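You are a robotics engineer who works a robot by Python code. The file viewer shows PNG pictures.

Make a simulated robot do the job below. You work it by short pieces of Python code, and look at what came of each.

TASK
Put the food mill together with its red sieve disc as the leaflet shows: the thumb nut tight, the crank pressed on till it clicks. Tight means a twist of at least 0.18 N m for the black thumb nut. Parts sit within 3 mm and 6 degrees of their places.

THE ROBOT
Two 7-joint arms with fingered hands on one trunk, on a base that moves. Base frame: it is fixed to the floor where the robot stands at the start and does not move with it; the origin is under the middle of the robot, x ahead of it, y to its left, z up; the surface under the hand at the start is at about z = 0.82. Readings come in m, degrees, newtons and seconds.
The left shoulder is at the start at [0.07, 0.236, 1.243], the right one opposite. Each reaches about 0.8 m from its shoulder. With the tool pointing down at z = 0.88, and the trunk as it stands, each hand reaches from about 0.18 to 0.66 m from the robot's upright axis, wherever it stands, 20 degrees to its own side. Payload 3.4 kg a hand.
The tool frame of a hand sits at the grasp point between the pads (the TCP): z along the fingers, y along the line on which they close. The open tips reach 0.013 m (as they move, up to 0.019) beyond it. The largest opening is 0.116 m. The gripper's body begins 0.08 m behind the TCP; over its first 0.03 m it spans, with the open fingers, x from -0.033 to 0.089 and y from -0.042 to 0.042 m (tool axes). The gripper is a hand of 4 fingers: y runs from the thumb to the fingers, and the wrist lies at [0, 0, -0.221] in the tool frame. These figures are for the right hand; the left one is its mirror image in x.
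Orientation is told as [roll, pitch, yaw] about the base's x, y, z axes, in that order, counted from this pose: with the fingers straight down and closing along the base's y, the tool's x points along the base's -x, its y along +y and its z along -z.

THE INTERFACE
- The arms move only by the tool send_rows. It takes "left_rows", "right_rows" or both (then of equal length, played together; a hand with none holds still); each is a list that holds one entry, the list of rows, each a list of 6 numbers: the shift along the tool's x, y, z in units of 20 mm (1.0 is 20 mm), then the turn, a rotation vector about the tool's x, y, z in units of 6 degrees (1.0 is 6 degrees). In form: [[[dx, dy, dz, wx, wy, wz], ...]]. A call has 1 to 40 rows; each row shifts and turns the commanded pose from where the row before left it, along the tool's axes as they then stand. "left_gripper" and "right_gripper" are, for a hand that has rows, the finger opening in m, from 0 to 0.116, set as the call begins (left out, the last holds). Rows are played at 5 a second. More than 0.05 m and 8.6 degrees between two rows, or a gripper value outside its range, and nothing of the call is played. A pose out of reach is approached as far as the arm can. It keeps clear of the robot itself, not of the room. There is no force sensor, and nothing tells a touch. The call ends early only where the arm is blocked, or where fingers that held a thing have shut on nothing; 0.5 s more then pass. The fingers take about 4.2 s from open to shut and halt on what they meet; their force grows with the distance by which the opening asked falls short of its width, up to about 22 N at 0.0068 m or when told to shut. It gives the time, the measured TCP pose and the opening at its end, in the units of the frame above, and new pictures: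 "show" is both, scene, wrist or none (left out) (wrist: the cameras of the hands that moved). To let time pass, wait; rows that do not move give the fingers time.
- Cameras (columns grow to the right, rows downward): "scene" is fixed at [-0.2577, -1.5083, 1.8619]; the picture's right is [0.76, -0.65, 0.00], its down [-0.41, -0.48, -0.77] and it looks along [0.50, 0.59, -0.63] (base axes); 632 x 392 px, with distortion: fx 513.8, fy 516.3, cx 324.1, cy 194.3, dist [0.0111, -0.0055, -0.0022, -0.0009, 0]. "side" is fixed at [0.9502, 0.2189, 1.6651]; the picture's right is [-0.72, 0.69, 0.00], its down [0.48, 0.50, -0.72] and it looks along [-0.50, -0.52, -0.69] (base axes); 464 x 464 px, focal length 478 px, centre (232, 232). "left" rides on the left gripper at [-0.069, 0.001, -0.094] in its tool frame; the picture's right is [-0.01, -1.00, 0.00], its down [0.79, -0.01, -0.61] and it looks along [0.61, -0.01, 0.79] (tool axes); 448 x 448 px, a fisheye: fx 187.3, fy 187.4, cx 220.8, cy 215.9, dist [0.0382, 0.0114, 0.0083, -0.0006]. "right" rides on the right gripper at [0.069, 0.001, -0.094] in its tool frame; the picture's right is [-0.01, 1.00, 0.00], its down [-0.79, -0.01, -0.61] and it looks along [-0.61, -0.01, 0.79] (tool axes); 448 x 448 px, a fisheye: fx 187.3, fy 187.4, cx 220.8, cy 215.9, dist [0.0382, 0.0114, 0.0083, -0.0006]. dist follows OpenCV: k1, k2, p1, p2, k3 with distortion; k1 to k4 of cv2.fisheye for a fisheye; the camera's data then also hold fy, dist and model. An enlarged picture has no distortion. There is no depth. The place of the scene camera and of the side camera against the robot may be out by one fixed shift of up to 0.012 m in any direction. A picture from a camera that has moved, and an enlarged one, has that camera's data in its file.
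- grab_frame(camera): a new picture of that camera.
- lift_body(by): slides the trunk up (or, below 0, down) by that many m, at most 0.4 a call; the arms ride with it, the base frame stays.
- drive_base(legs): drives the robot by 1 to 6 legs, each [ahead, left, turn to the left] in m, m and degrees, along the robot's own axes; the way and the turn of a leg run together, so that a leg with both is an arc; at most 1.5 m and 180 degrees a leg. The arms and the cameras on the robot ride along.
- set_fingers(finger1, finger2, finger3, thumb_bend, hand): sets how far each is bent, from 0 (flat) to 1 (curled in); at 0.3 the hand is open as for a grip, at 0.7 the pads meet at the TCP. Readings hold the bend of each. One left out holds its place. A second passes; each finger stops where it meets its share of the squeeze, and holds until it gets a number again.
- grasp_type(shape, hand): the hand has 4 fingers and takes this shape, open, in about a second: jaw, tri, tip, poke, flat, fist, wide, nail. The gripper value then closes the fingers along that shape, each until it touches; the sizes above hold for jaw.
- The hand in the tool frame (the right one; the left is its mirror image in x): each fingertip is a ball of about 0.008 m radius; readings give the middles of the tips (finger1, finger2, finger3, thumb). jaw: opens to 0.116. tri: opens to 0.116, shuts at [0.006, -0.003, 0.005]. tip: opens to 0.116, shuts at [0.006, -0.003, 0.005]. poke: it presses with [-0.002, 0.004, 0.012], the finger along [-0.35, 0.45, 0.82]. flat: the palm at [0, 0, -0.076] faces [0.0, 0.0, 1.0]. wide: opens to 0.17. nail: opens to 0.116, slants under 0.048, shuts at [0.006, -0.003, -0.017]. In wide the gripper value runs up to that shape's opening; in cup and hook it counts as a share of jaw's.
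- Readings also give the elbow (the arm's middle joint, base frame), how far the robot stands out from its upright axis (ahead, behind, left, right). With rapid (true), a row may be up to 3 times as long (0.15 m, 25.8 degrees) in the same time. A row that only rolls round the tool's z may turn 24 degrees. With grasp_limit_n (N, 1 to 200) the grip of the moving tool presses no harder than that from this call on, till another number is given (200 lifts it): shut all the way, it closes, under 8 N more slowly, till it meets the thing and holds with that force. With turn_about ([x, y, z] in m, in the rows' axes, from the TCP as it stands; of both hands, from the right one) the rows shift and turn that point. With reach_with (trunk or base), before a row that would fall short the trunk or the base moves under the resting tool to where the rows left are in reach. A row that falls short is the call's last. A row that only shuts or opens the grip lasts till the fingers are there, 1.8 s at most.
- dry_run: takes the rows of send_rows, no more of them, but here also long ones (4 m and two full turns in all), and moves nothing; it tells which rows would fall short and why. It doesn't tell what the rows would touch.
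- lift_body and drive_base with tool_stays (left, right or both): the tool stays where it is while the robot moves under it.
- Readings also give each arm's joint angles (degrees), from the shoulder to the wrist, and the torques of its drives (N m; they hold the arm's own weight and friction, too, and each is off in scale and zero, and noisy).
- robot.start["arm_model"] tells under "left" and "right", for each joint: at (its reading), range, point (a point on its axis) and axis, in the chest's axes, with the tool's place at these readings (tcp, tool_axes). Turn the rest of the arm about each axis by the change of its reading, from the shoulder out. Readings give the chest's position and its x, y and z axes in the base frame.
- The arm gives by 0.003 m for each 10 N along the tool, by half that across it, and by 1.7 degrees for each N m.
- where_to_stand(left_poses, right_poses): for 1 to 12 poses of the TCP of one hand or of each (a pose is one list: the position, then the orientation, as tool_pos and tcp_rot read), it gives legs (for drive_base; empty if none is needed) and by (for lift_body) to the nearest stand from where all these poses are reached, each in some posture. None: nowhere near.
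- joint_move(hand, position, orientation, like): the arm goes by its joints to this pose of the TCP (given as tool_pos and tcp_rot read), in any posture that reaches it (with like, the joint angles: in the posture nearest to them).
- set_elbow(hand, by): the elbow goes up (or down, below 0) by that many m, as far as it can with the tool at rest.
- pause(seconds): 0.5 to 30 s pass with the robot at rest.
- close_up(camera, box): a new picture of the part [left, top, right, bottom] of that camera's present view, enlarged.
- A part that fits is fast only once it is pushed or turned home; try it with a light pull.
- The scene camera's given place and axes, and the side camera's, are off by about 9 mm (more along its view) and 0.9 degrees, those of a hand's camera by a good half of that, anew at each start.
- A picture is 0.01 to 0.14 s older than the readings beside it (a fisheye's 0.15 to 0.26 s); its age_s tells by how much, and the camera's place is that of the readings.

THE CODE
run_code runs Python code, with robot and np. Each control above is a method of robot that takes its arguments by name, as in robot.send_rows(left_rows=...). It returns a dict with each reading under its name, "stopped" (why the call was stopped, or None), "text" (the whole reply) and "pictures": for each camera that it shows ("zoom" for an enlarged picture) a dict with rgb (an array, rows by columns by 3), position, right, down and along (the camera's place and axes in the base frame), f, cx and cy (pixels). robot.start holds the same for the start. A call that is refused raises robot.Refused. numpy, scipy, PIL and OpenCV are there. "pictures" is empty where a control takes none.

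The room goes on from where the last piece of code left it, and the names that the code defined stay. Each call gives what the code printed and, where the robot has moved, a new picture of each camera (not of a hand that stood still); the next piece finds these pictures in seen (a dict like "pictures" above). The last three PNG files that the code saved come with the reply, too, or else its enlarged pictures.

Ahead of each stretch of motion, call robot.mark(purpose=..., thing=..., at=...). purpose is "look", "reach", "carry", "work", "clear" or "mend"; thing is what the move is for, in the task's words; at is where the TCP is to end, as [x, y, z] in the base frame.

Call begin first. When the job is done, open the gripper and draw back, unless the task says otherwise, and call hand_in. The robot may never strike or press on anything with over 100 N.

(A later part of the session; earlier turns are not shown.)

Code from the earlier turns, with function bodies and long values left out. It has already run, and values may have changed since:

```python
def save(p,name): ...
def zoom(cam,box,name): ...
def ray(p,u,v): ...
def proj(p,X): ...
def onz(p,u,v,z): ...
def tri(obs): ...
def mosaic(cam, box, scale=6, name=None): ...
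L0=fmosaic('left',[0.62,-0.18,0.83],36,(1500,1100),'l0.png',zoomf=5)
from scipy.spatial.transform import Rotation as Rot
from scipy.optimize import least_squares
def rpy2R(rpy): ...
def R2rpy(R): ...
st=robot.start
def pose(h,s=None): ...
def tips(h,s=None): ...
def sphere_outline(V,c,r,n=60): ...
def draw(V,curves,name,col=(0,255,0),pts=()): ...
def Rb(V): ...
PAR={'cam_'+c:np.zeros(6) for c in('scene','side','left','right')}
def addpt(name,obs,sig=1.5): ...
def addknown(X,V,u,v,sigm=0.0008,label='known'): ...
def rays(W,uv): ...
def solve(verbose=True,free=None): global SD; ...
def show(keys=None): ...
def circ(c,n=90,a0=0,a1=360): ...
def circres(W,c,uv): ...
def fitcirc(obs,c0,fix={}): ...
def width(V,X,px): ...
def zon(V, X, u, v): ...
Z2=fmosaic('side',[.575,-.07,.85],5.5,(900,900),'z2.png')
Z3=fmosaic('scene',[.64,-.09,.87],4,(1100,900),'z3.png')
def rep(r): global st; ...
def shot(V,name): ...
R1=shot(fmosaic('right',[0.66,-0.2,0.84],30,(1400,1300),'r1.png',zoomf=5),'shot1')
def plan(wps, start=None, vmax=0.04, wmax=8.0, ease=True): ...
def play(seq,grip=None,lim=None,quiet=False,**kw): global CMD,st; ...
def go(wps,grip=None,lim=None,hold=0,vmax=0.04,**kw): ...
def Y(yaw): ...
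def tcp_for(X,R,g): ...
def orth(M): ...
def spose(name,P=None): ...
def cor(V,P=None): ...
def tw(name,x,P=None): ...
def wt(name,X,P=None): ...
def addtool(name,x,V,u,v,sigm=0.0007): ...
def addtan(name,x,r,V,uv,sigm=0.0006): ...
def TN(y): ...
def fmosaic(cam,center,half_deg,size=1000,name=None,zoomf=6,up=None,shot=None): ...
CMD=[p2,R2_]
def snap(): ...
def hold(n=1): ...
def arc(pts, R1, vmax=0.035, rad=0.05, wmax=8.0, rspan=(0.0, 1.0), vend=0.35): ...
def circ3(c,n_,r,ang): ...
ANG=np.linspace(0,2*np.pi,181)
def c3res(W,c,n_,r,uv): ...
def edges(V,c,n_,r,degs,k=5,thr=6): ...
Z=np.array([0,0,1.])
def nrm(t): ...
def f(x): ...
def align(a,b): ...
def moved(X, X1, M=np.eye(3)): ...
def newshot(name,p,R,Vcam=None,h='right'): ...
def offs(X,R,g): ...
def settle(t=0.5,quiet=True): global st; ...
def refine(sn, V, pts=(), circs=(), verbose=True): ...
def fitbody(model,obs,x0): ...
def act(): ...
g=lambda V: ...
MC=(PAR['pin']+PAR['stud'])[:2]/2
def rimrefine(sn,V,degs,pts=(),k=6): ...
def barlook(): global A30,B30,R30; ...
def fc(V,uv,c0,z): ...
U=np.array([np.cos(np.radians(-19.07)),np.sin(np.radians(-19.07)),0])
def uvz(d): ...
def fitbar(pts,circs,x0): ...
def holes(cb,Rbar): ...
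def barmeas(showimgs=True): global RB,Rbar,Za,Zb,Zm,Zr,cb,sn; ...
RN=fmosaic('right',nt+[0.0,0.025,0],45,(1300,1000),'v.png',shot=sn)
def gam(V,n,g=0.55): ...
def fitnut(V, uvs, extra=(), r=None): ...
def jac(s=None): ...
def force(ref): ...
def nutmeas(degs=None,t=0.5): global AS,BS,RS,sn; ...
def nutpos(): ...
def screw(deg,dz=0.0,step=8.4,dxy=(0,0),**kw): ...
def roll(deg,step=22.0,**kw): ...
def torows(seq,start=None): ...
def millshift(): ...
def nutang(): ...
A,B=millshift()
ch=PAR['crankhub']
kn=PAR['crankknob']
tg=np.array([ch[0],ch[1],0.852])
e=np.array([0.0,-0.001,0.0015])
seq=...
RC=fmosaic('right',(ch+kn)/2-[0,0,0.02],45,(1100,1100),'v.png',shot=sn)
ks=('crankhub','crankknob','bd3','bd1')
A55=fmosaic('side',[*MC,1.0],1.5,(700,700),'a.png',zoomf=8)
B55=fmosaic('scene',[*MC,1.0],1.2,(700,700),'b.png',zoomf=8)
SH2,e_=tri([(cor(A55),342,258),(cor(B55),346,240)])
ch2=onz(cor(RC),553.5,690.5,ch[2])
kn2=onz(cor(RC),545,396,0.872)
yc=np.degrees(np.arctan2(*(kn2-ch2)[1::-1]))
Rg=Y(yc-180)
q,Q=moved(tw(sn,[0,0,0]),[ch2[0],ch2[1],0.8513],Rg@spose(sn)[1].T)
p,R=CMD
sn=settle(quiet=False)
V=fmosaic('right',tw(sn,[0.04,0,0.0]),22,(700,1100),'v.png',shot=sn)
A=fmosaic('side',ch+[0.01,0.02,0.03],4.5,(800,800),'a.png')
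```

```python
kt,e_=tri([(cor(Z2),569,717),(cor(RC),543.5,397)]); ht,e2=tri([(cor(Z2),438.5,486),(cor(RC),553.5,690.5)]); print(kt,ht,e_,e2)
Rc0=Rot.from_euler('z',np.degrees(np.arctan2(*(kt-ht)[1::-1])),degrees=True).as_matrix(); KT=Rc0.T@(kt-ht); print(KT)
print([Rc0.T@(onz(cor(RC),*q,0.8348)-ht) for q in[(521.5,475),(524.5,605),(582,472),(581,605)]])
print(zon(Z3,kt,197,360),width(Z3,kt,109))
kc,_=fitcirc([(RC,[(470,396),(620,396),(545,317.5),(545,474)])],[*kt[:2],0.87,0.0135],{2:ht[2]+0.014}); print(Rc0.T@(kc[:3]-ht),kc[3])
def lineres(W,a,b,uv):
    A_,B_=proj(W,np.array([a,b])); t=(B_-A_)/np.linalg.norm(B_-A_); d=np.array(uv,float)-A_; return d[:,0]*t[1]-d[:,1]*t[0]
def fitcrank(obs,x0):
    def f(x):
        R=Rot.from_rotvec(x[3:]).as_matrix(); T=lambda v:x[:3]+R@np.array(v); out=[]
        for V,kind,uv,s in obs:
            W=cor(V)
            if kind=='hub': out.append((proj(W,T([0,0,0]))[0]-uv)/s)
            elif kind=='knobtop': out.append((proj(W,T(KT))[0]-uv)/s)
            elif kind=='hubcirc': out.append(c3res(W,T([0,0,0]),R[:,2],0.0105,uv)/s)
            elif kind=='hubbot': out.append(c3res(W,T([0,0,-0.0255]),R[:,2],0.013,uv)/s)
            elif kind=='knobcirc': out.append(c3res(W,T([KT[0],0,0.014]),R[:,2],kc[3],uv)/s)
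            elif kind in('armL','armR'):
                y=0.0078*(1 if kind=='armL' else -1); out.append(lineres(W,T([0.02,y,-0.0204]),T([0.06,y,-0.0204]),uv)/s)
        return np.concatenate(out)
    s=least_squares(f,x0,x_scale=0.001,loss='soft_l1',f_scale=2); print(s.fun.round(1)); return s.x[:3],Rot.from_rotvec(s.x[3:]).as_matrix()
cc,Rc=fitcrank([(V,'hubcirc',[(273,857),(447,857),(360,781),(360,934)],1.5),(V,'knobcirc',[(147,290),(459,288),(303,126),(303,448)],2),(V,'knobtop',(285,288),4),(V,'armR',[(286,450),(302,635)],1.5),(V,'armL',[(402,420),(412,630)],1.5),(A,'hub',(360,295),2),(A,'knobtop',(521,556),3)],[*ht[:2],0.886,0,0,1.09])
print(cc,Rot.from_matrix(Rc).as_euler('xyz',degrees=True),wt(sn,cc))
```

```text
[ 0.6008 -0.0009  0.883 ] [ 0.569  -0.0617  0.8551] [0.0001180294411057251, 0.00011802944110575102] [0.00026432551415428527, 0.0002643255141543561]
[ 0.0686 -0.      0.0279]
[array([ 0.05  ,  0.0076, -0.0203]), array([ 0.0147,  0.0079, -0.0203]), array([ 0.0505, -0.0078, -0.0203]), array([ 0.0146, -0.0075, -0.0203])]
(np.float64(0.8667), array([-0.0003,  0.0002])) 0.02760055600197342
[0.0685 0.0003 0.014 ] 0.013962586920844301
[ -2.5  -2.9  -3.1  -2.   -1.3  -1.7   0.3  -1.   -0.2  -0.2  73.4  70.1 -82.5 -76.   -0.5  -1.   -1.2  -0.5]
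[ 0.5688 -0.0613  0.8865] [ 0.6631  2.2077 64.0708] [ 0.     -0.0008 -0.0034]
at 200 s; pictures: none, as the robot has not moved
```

```python
cc,Rc=fitcrank([(V,'hub',(360,859),1.5),(V,'knobcirc',[(147,290),(459,288),(303,126),(303,448)],2),(V,'knobtop',(285,288),4),(V,'armL',[(286,450),(302,635)],1.5),(V,'armR',[(402,420),(412,630)],1.5),(A,'hub',(360,295),2),(A,'knobtop',(521,556),3)],[*ht[:2],0.886,0,0,1.09])
eul=Rot.from_matrix(Rc).as_euler('xyz',degrees=True); print(cc,eul,wt(sn,cc))
assert abs(eul[0])<8 and abs(eul[1])<8
HB=np.array([0,0,-0.0255])
Rt=Rot.from_euler('z',160.65,degrees=True).as_matrix()
cct=wt(sn,cc); Rct=spose(sn)[1].T@Rc
Q=Rt@Rct.T; q=np.array([SH2[0],SH2[1],1.019])-Q@(cct+Rct@HB)-np.array([-0.001,-0.001,0.0015])
p=CMD[0]
seq=arc([[p[0]-0.003,p[1]-0.015,0.94],[0.51,-0.32,1.075],[q[0],q[1],1.075],q],Q,vmax=0.03,rad=0.05,vend=0.15)
n=len(seq); rv=Rot.from_matrix(CMD[1].T@Q).as_rotvec(); t=np.clip((np.arange(1,n+1)/n-0.08)/0.87,0,1); w=t*t*(3-2*t)
seq=[(s[0],CMD[1]@Rot.from_rotvec(rv*wi).as_matrix()) for s,wi in zip(seq,w)]
print(n,robot.dry_run(right_rows=[torows(seq)])['text'])
r=play(seq)
def cranklook(over=True):
    global sn,V,A,B
    sn=settle()
    V=fmosaic('right',tw(sn,[0.04,0,0.0]),22,(700,1100),shot=sn)
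    A=fmosaic('side',SH2-0.03*U+[0,0,0.015],3.6,(1000,800))
    B=fmosaic('scene',SH2-0.03*U+[0,0,0.015],2.9,(1000,800))
    c_=tw(sn,cct); R_=spose(sn)[1]@Rct; print('hub bottom - shaft top (as held)',((c_+R_@HB-SH2)*1000).round(1),st['right_joint torques'])
    for E,nm in((V,'v.png'),(A,'a.png'),(B,'b.png')):
        W=cor(E); G=dict(E,rgb=(np.clip((E['rgb']/255.)**0.7,0,1)*255).astype(np.uint8))
        draw(G,[proj(W,circ3(c_+R_@[KT[0],0,0.014],R_[:,2],kc[3],ANG))] if (E is V and over) else [],nm,pts=proj(W,np.array([c_,c_+R_@KT])) if over else ())
        if over: print(proj(W,np.array([c_,c_+R_@KT])).round(1).tolist())
cranklook()
```

```text
[-0.2  0.  -1.7 -0.6  0.8 -0.4 -1.   0.5  0.3  0.4 -0.9 -0.2 -0.6 -0.7 -0.9 -1.4]
[ 0.5688 -0.0613  0.8864] [-0.6836  1.6412 63.7248] [ 0.0001 -0.0007 -0.0032]
40 every row is in reach
right fingertips at the last pose, as now bent (base frame): [[0.423, -0.589, 1.037], [0.458, -0.604, 1.037], [0.456, -0.611, 1.036], [0.42, -0.6, 1.037]]
stopped None t 208.2
  right_tool_pos [0.4381, -0.6002, 1.0406]
  right_tcp_rot [-0.7, 1.2, -20.1]
  right_opening 0.0
  right_shape tri
  right_bend [0.71, 0.73, 0.71, 0.71]
  right_fingertips [[0.0186, 0.0055, 0.0054], [-0.0194, 0.0025, 0.004], [-0.0184, -0.0055, 0.0051], [0.0186, -0.0062, 0.0046]]
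  right_joint angles [69.5, 135.2, -87.6, 80.4, 105.6, -81.5, -96.6]
  right_joint torques [-4.3, 4.89, 5.28, -2.01, 0.01, -0.06, -0.08]
  right_elbow [0.1854, -0.4373, 1.3052]
  chest position [0.0527, -0.0008, 1.2434]
  err mm [-1.6 -1.   0.8] deg [-0.03 -0.11  0.2 ] rows 40
  TEXT ["right joints allow a turn about the tool's z of: [290.0, -70.0]"]
shot58 [ 0.4387 -0.6006  1.0405] [ -0.7243   1.1079 -20.208 ] err [-1.  -1.4  0.7]
hub bottom - shaft top (as held) [ 0.  -0.4  7.5] [-4.39, 4.82, 5.23, -1.93, 0.0, -0.09, -0.06]
[[359.6, 859.1], [280.8, 290.1]]
[[289.1, 345.8], [724.5, 69.2]]
[[697.9, 257.0], [230.7, 194.1]]
at 209 s; pictures: scene, right, side, v.png, a.png, b.png
```

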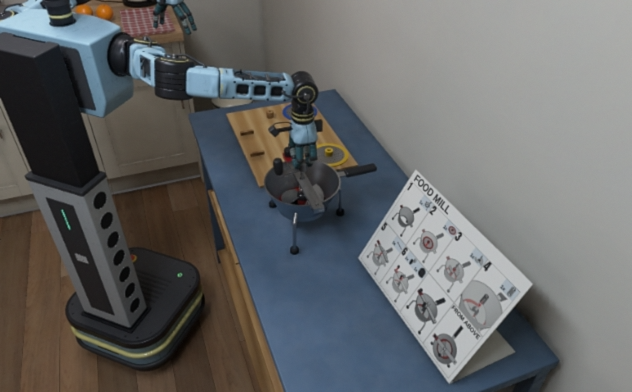

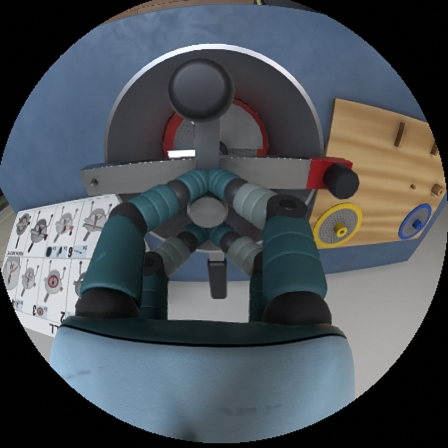

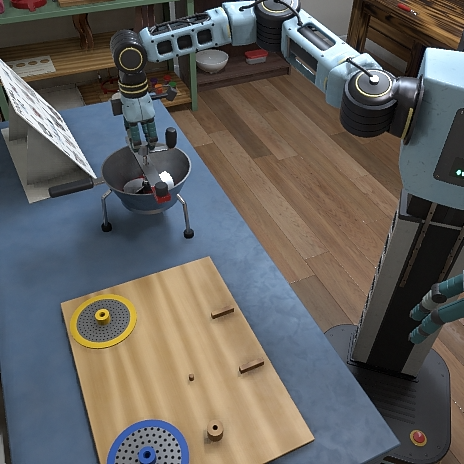

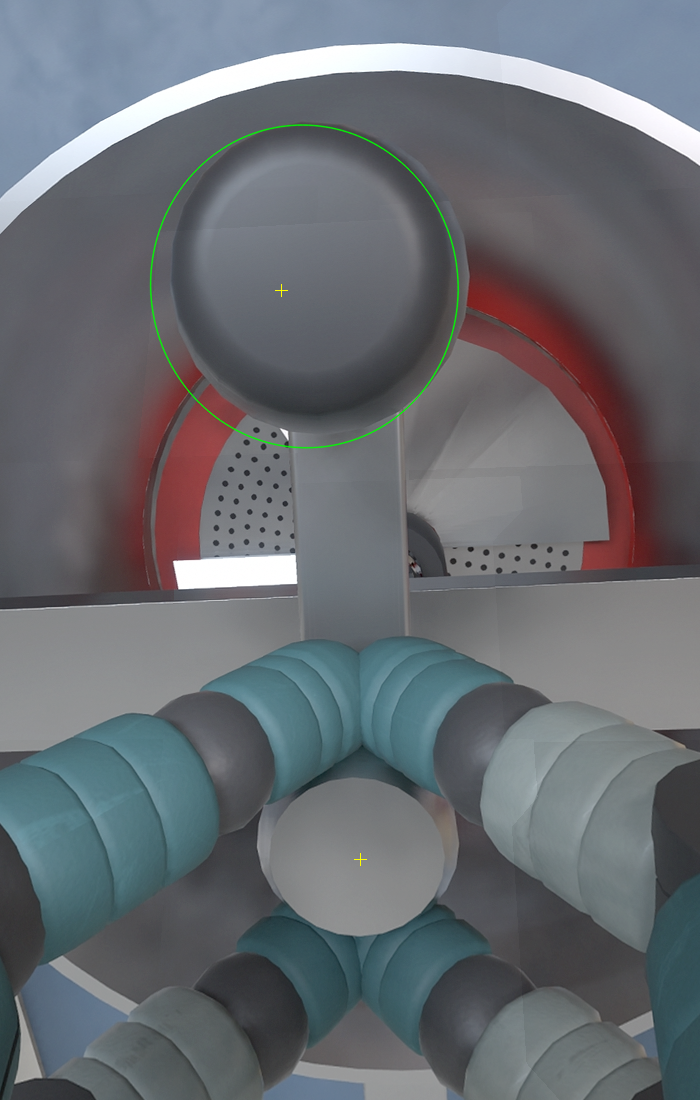

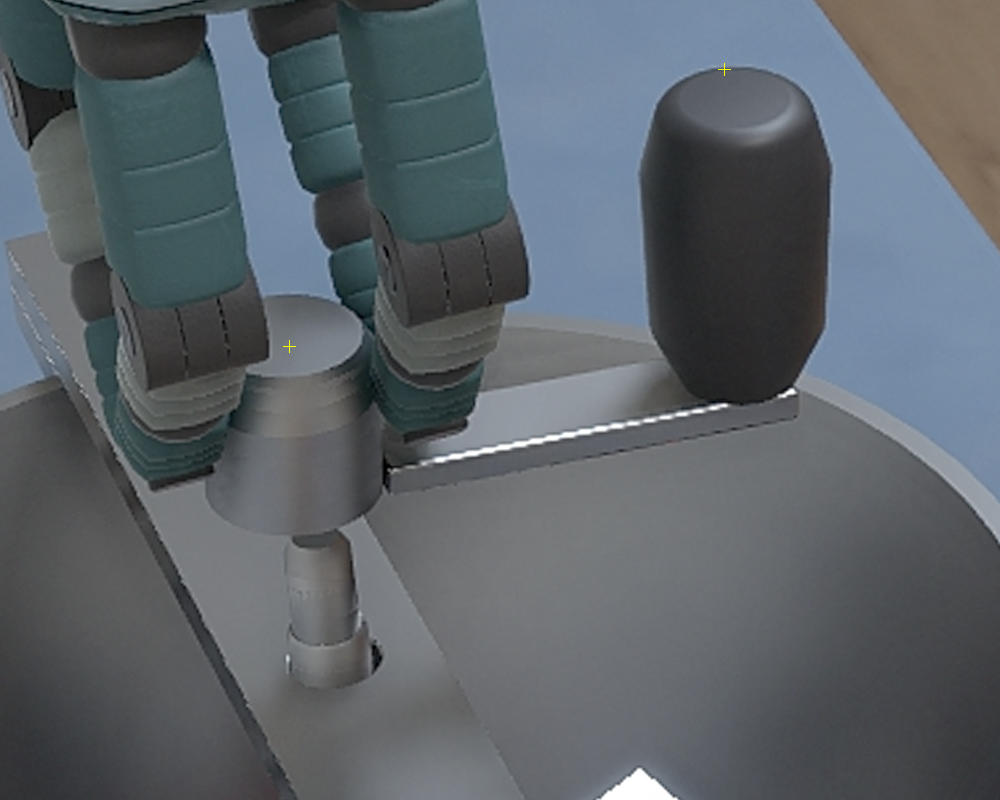

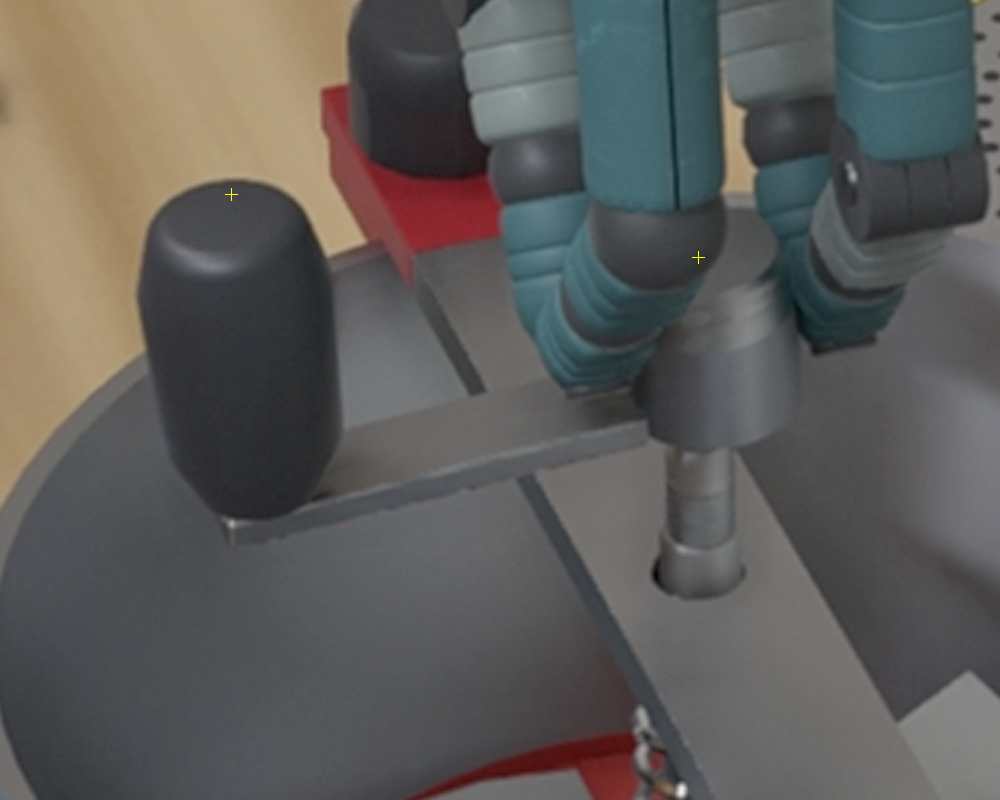

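```python
cc,Rc=fitcrank([(V,'hub',(357.5,858),3),(V,'knobcirc',[(172,275),(469,275),(320,122),(320,434)],4),(V,'knobtop',(311,262),5),(V,'armL',[(290,440),(299,635)],3),(V,'armR',[(405,420),(411,630)],3),(A,'hub',(291,336),3),(A,'knobtop',(733,101),3),(A,'hubbot',[(205,490),(240,524),(295,534),(350,521),(384,485)],1.5),(B,'hubbot',[(650,437),(715,448),(770,435),(801,396)],1.5),(B,'knobtop',(229,216),3),(A,'armR',[(392,471),(790,392)],2),(B,'armL',[(235,520),(640,420)],2)],[*SH2[:2],1.044,0,0,2.8])
print(cc,Rot.from_matrix(Rc).as_euler('xyz',degrees=True),wt(sn,cc),(cc+Rc@HB-SH2)*1000)
```

```text
[-0.9  2.1 -0.1  0.2 -0.3  0.  -1.1  0.9 -0.   0.5 -0.5 -0.6 -1.1  0.3  2.7 -3.3 -0.3  1.1  0.3  0.6 -0.1  0.7  0.8 -1.1  0.3 -4.2 -2.2 -1.5  1.3 -0.8  0.7]
[ 0.4382 -0.6016  1.0449] [  0.9768   3.8952 159.3755] [ 0.0002 -0.0013 -0.0044] [ 1.168  -1.8297  8.7948]
at 209 s; pictures: none, as the robot has not moved
```

```python
def hubbottom(c0,n_,k=6):
    c=np.r_[c0,0.013]
    for kk in(k,4,3):
        ob=[(A,edges(A,c[:3],n_,c[3],np.arange(-20,140,6),k=kk,thr=2)),(B,edges(B,c[:3],n_,c[3],np.arange(200,315,6),k=kk,thr=1.5))]
        s=least_squares(lambda x:np.concatenate([c3res(cor(E),x[:3],n_,x[3],uv) for E,uv in ob]+[[(x[3]-0.013)/0.0001]]),c,x_scale=0.001,loss='soft_l1'); c=s.x
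    print('hub bottom',((c[:3]-SH2)*1000).round(2),c[3],np.abs(s.fun).mean()); return c,ob
c,ob=hubbottom(cc+Rc@HB,Rc[:,2])
print(tri([(cor(A),291,336),(cor(V),357.5,858)]),tri([(cor(A),733,101),(cor(B),229,216)]),tri([(cor(A),733,101),(cor(B),229,216),(cor(V),311,262)]))
for (E,uv),nm in zip(ob,('a.png','b.png')):
    W=cor(E); draw(E,[proj(W,circ3(c[:3],Rc[:,2],c[3],ANG)),proj(W,circ3(cc,Rc[:,2],0.0107,ANG))],nm,pts=uv)
```

```text
hub bottom [ 1.4  -1.82  8.72] 0.012971852578522706 0.39075112080635815
(array([ 0.4377, -0.6012,  1.0449]), [0.00024447590156721993, 0.00024447590156738983]) (array([ 0.3739, -0.5771,  1.0667]), [0.00020414757054041573, 0.0002041475705404161]) (array([ 0.3733, -0.5767,  1.0667]), [0.0004487537143952099, 0.0008570369837582558, 0.0013057588902588388])
at 209 s; pictures: a.png, b.png
```

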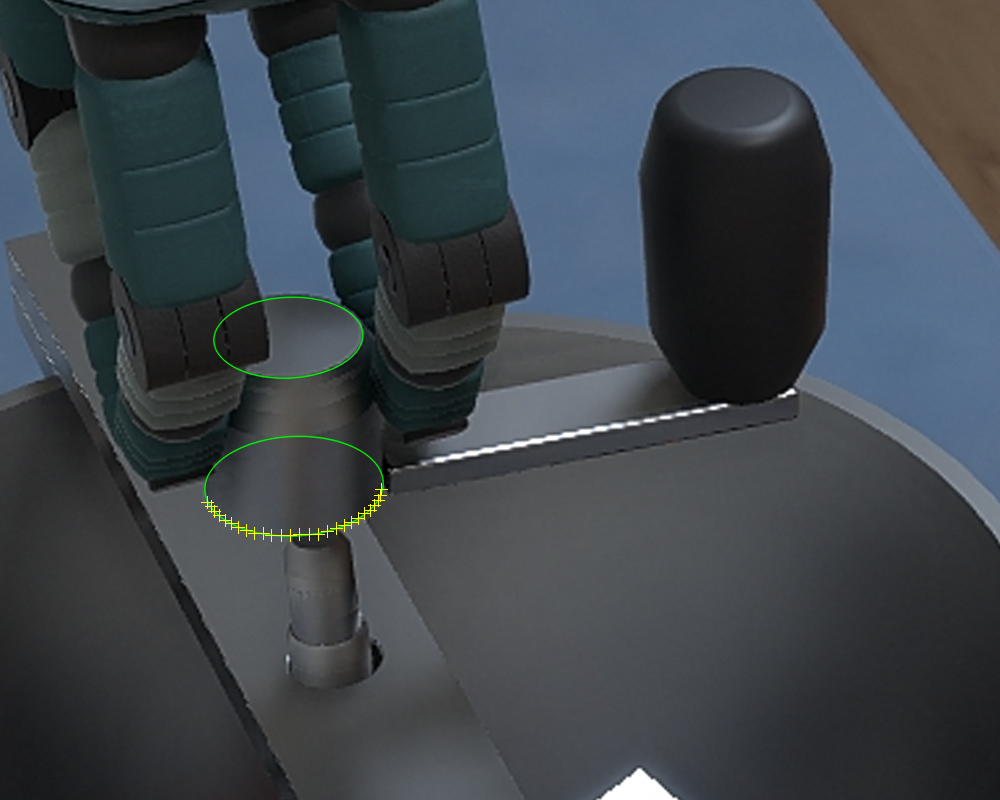

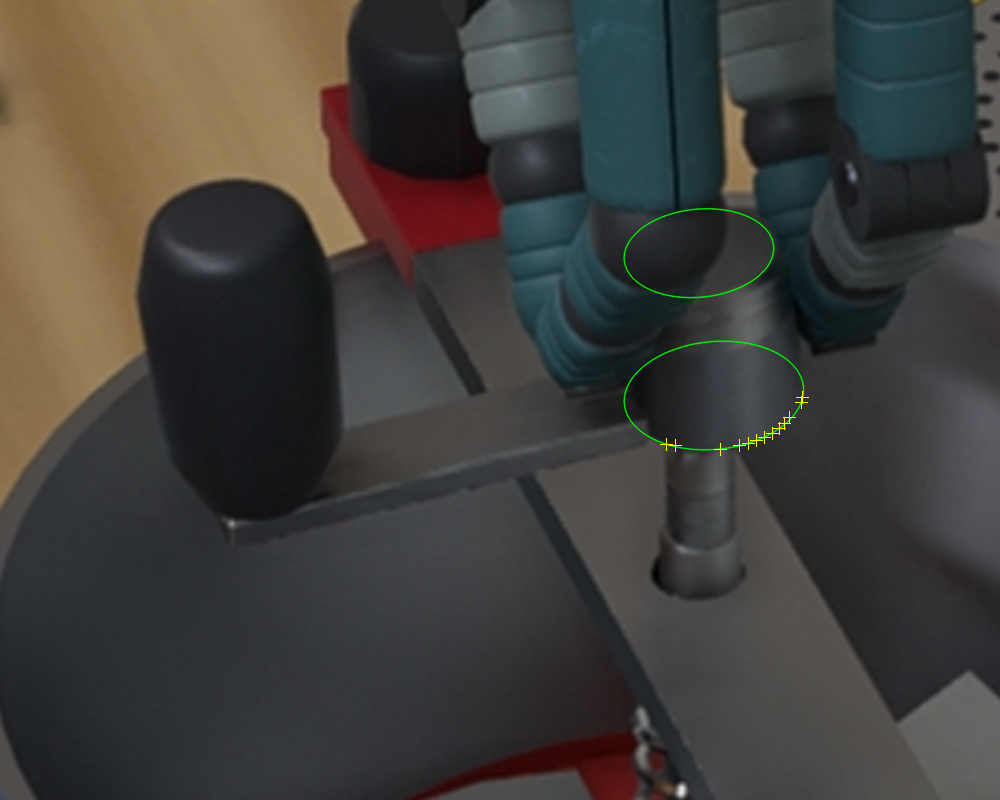

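```python
Rc=Rot.from_euler('xyz',[1.1,4.7,159.4],degrees=True).as_matrix(); cc=c[:3]-Rc@HB
cct=wt(sn,cc); Rct=spose(sn)[1].T@Rc
q,Q=moved(c[:3],SH2+[0,0,0.002],Rt@Rc.T)
r=go([(q,Q,0.003)],quiet=True); T1=[st['right_joint torques']]
cranklook(); T1=np.mean(T1+[st['right_joint torques']],0)
c,ob=hubbottom(tw(sn,cct)+spose(sn)[1]@Rct@HB,Z)
```

```text
err mm [-0.8 -2.5  3.3] deg [-0.02 -0.32  0.42] rows 3
  TEXT ["right joints allow a turn about the tool's z of: [290.0, -70.0]"]
shot59 [ 0.4388 -0.5999  1.0359] [  0.4219   5.7499 -18.4626] err [-0.9 -1.6  2.8]
hub bottom - shaft top (as held) [ 0.1 -0.2  4. ] [-4.1, 4.69, 5.05, -1.94, 0.05, -0.18, -0.08]
[[356.2, 862.7], [308.9, 260.9]]
[[292.0, 366.8], [725.2, 88.5]]
[[697.9, 276.3], [232.6, 214.1]]
hub bottom [-0.21 -0.28  2.84] 0.01295337071900837 0.40568009905445235
at 210 s; pictures: scene, right, side, v.png, a.png, b.png
```

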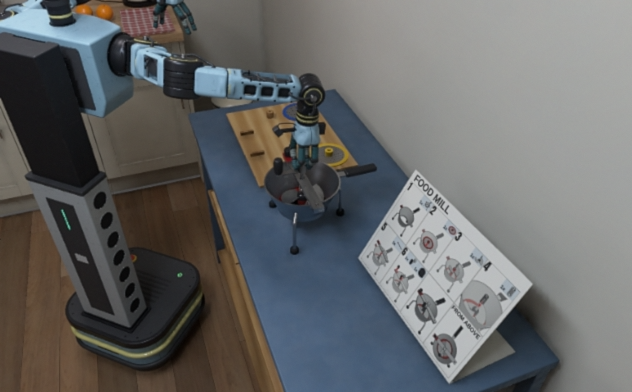

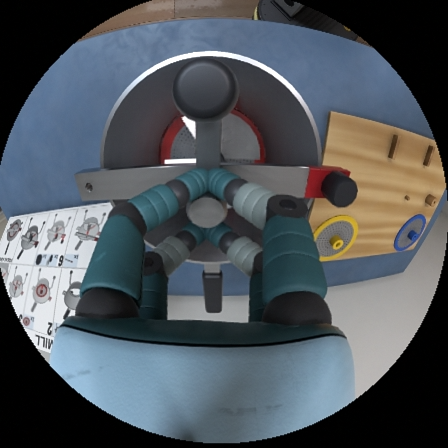

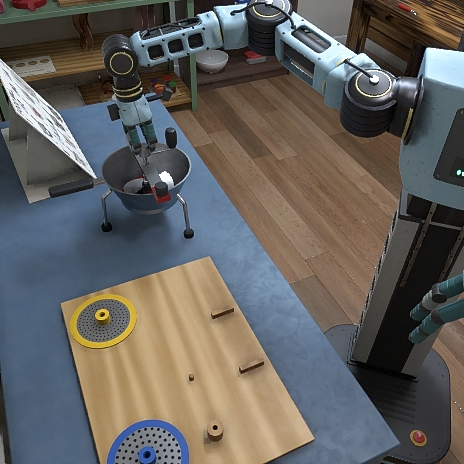

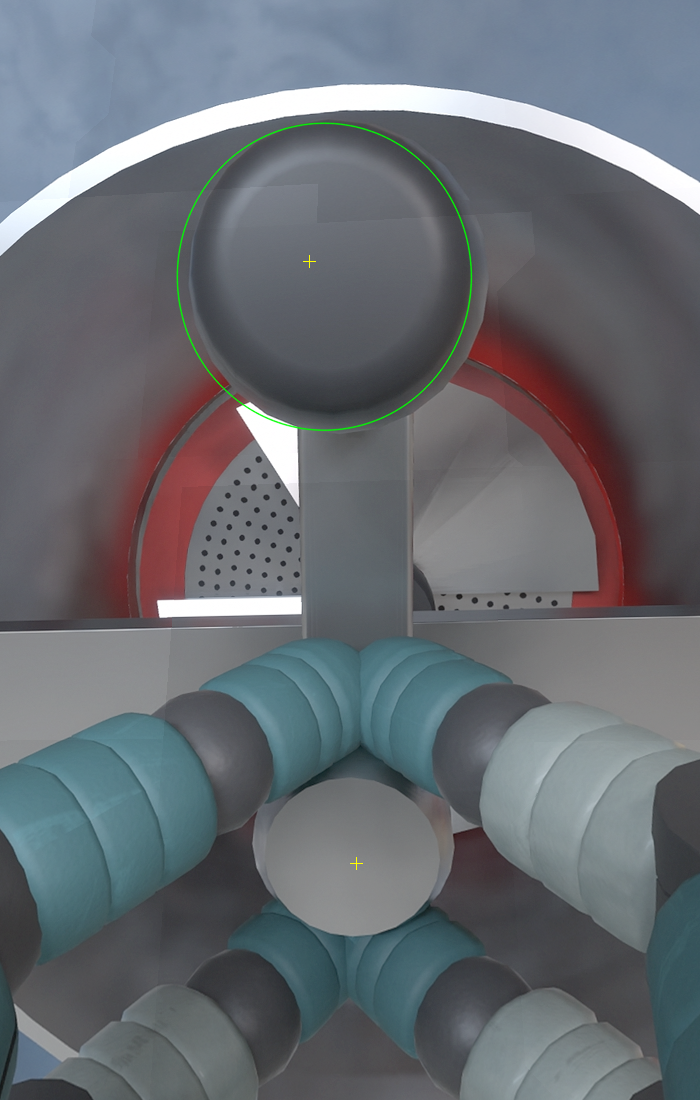

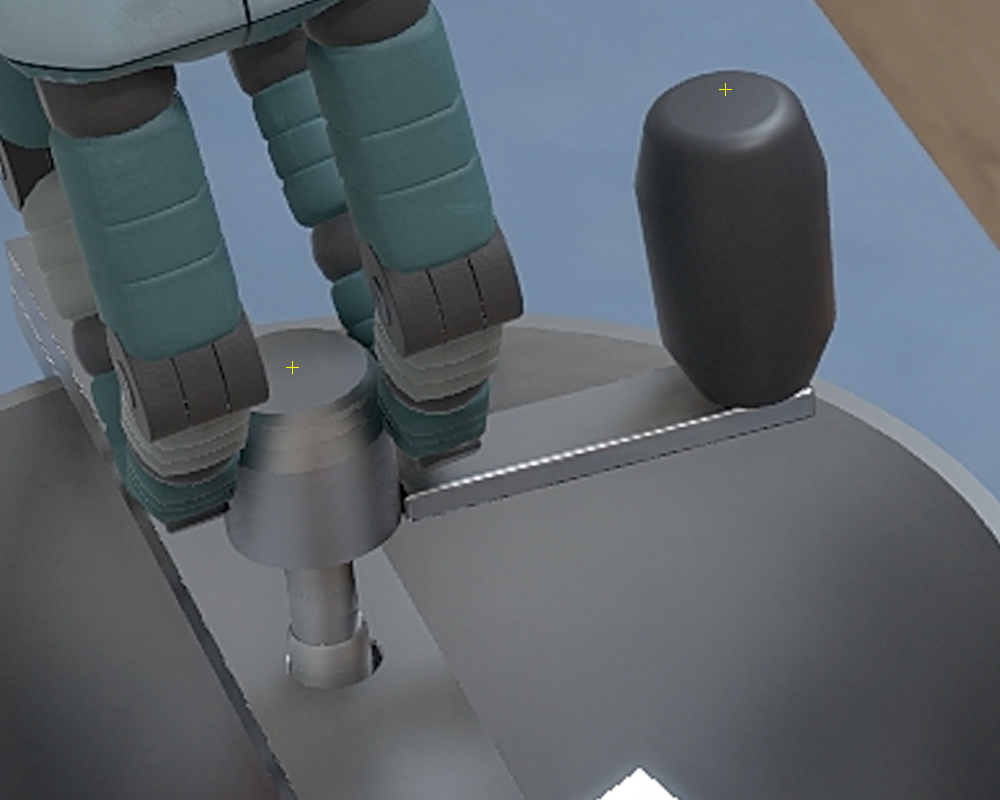

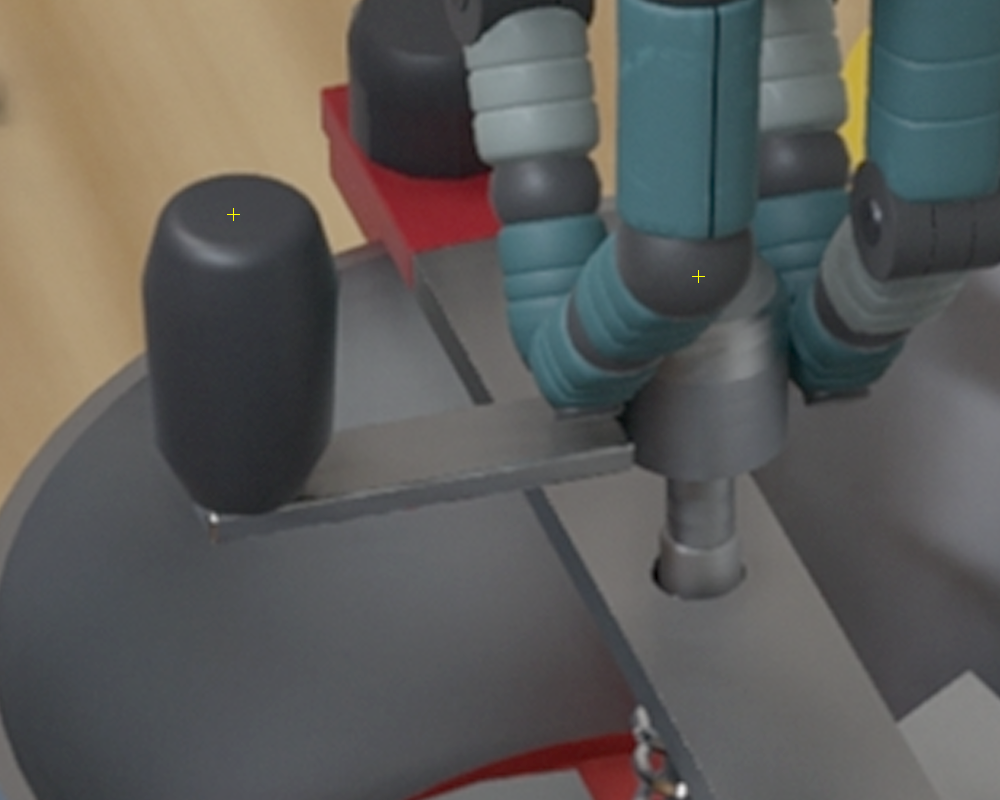

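```python
q,Q=moved(c[:3],SH2-[0,0,0.003],Rot.from_euler('z',1.0,degrees=True).as_matrix())
r=go([(q,Q,0.002)],quiet=True); F=force(T1); print(st['right_tool_pos'],F); depth=3
while F[2]>-3 and depth<15:
    p,R=CMD; r=go([(p-[0,0,0.003],R,0.0015)],quiet=True); depth+=3; F=force(T1); print(depth,st['right_tool_pos'],F)
cranklook(); print(force(T1))
c,ob=hubbottom(tw(sn,cct)+spose(sn)[1]@Rct@HB,Z,k=10)
```

```text
err mm [ 0.9 -1.1  2.4] deg [-0.02 -0.    0.23] rows 3
  TEXT ["right joints allow a turn about the tool's z of: [290.0, -70.0]"]
[0.4408, -0.5991, 1.0297] [ 0.3 -0.4 -1.4]
  err mm [-1.4 -0.4  2. ] deg [-0.05 -0.1   0.33] rows 2
  TEXT ["right joints allow a turn about the tool's z of: [290.0, -70.0]"]
6 [0.4385, -0.5984, 1.0263] [ 0.1 -0.4 -1. ]
  err mm [-0.8 -1.4  0.3] deg [ 0.04 -0.13  0.32] rows 2
  TEXT ["right joints allow a turn about the tool's z of: [290.0, -70.0]"]
9 [0.4391, -0.5994, 1.0216] [ 0.2 -0.7 -0.3]
  err mm [ 0.1 -0.6  1.9] deg [-0.05 -0.1   0.33] rows 2
  TEXT ["right joints allow a turn about the tool's z of: [290.0, -70.0]"]
12 [0.44, -0.5986, 1.0202] [ 0.2 -0.4 -1. ]
  err mm [ 0.2 -2.1  1.3] deg [-0.02 -0.    0.33] rows 2
  TEXT ["right joints allow a turn about the tool's z of: [290.0, -70.0]"]
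15 [0.4401, -0.6001, 1.0166] [ 0.8 -0.1 -1.4]
shot60 [ 0.4402 -0.5995  1.0171] [  0.4135   5.9149 -17.6657] err [ 0.3 -1.5  1.8]
hub bottom - shaft top (as held) [  1.4   0.2 -14.8] [-3.86, 4.32, 4.96, -1.93, 0.12, -0.05, -0.07]
[[356.2, 862.7], [308.9, 261.0]]
[[300.0, 479.6], [726.9, 199.5]]
[[704.7, 377.0], [246.2, 320.3]]
[ 0.8  0.1 -1. ]
hub bottom [  0.84   0.21 -14.65] 0.012935783185379296 0.3723991894920766
at 215 s; pictures: scene, right, side, v.png, a.png, b.png
```

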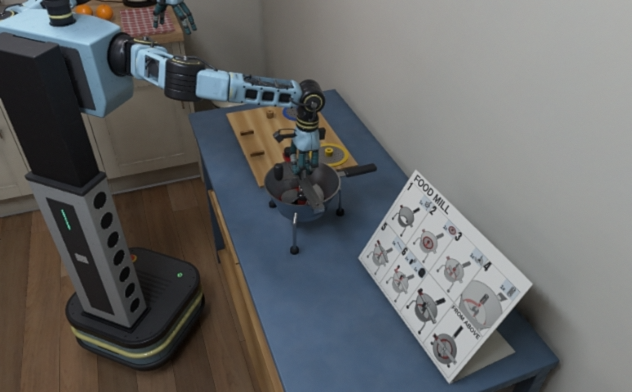

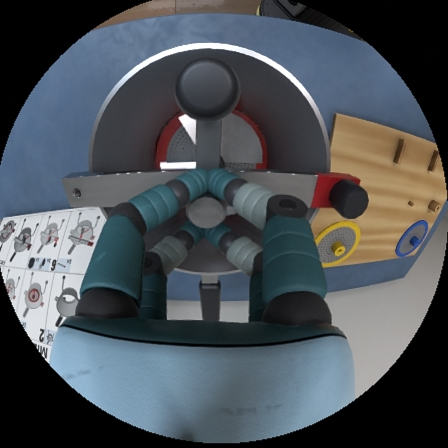

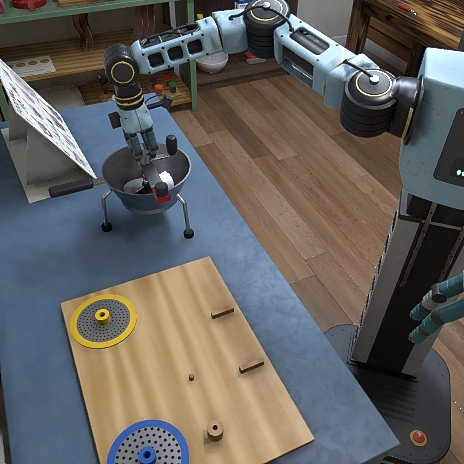

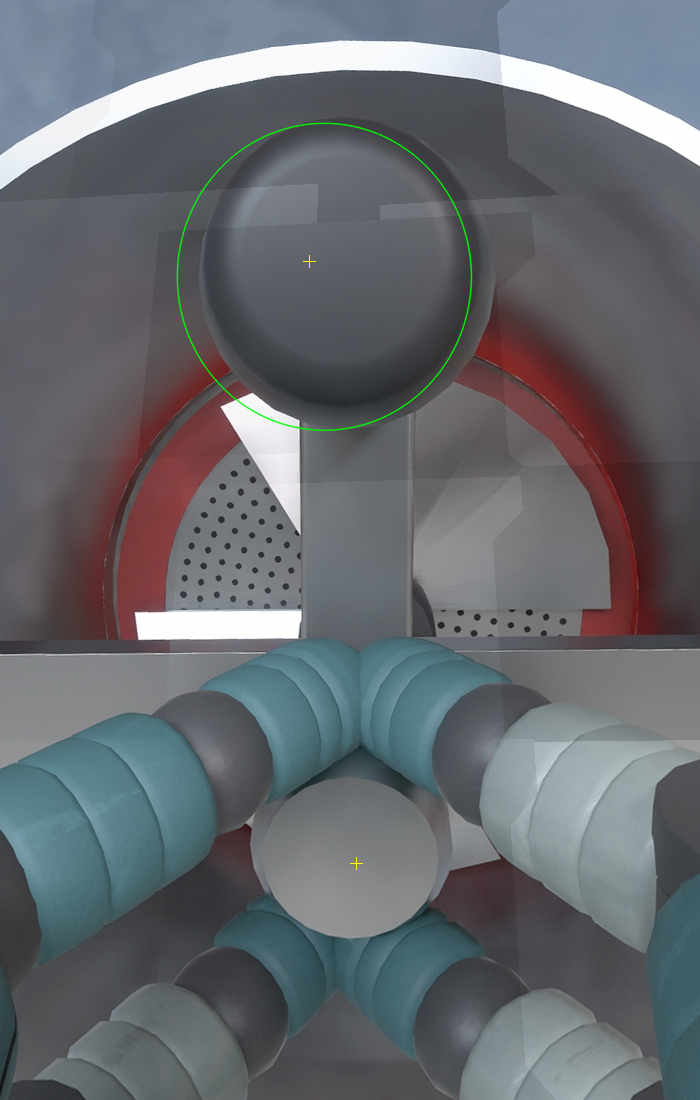

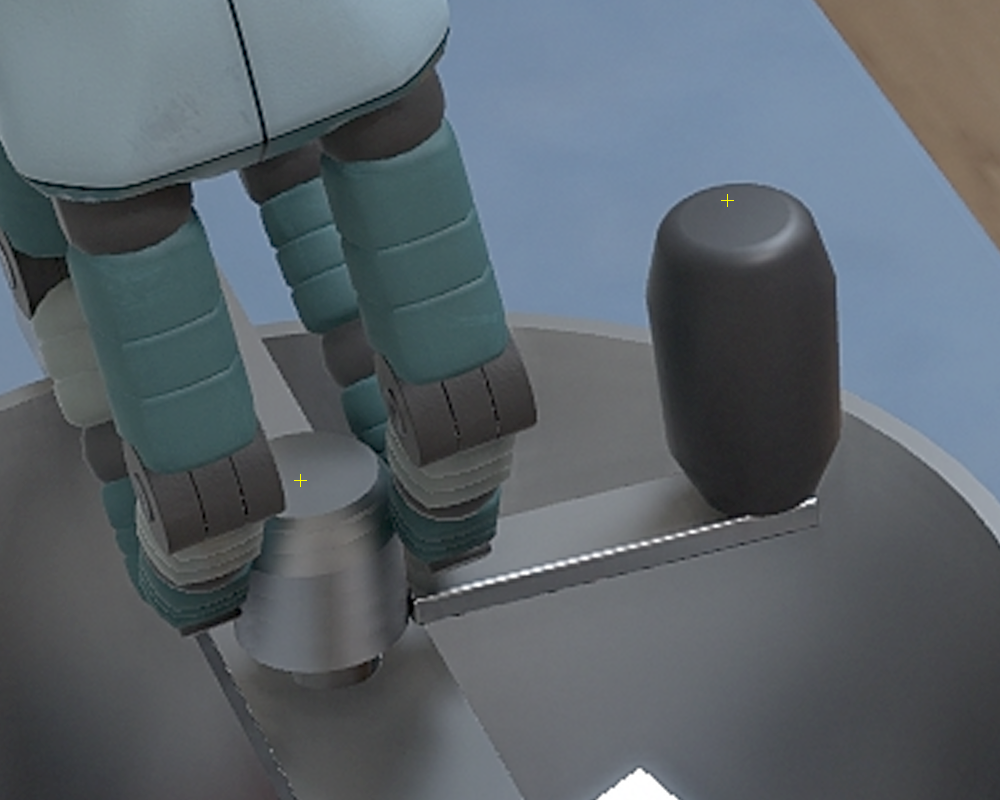

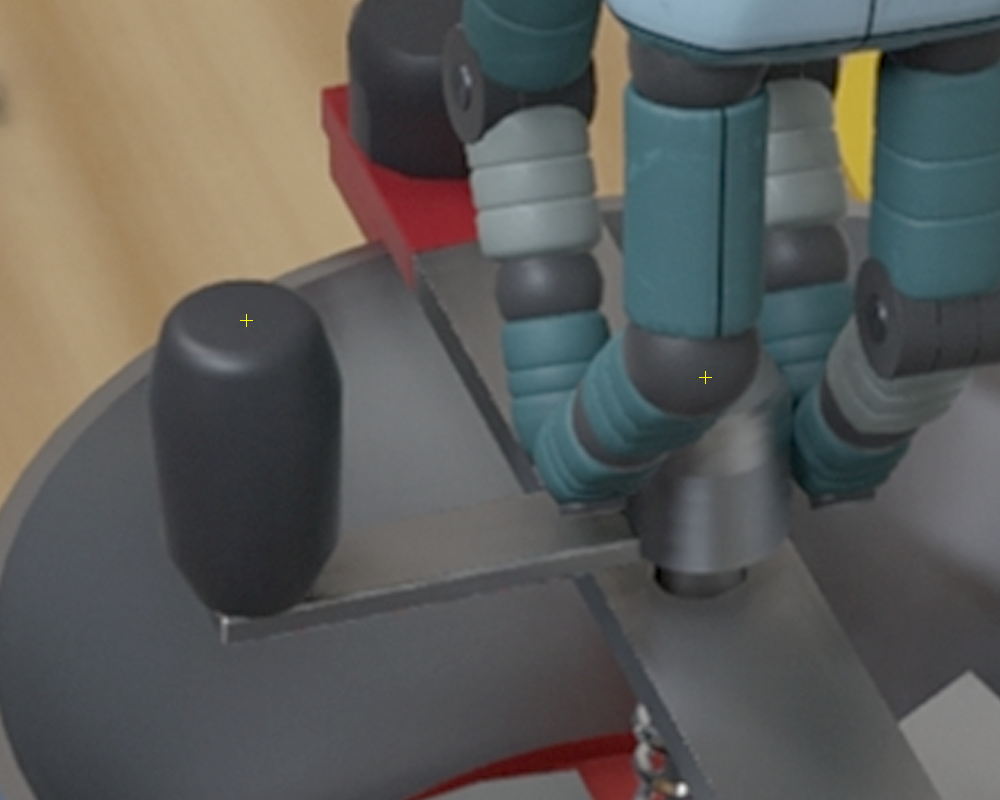

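```python
robot.mark(purpose='work',thing='crank',at=[0.4393,-0.5997,1.012])
p,R=CMD; r=go([(p+[-0.0007,-0.0002,-0.002],R,0.0012)],quiet=True); depth=17; F=force(T1); print(depth,st['right_tool_pos'],F)
while F[2]>-4 and depth<22:
    p,R=CMD; r=go([(p-[0,0,0.002],R,0.001)],quiet=True); depth+=2; F=force(T1); print(depth,st['right_tool_pos'],F)
cranklook(); print(force(T1))
c,ob=hubbottom(SH2-[0,0,0.0165],Z,k=12)
```

```text
err mm [2.3 0.2 3.6] deg [-0.05 -0.1   0.33] rows 2
  TEXT ["right joints allow a turn about the tool's z of: [290.0, -70.0]"]
17 [0.4415, -0.598, 1.0169] [-0.1 -0.3 -3.7]
  err mm [-0.5  0.1  3.9] deg [-0.05 -0.1   0.33] rows 2
  TEXT ["right joints allow a turn about the tool's z of: [290.0, -70.0]"]
19 [0.4387, -0.5981, 1.0152] [-0.4 -0.  -5.5]
shot61 [ 0.4386 -0.5989  1.015 ] [  0.4111   5.8907 -17.6326] err [-0.6 -0.7  3.7]
hub bottom - shaft top (as held) [ -0.2   0.8 -16.9] [-4.0, 3.88, 3.55, -1.84, -0.1, -0.12, -0.06]
[[356.2, 862.7], [308.9, 260.9]]
[[312.7, 488.8], [738.9, 209.1]]
[[693.7, 390.6], [235.3, 334.6]]
[-0.2 -0.4 -5.3]
hub bottom [  0.08  -0.01 -15.88] 0.012915975040028557 0.2918562459736233
at 217 s; pictures: scene, side, v.png, a.png, b.png
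```

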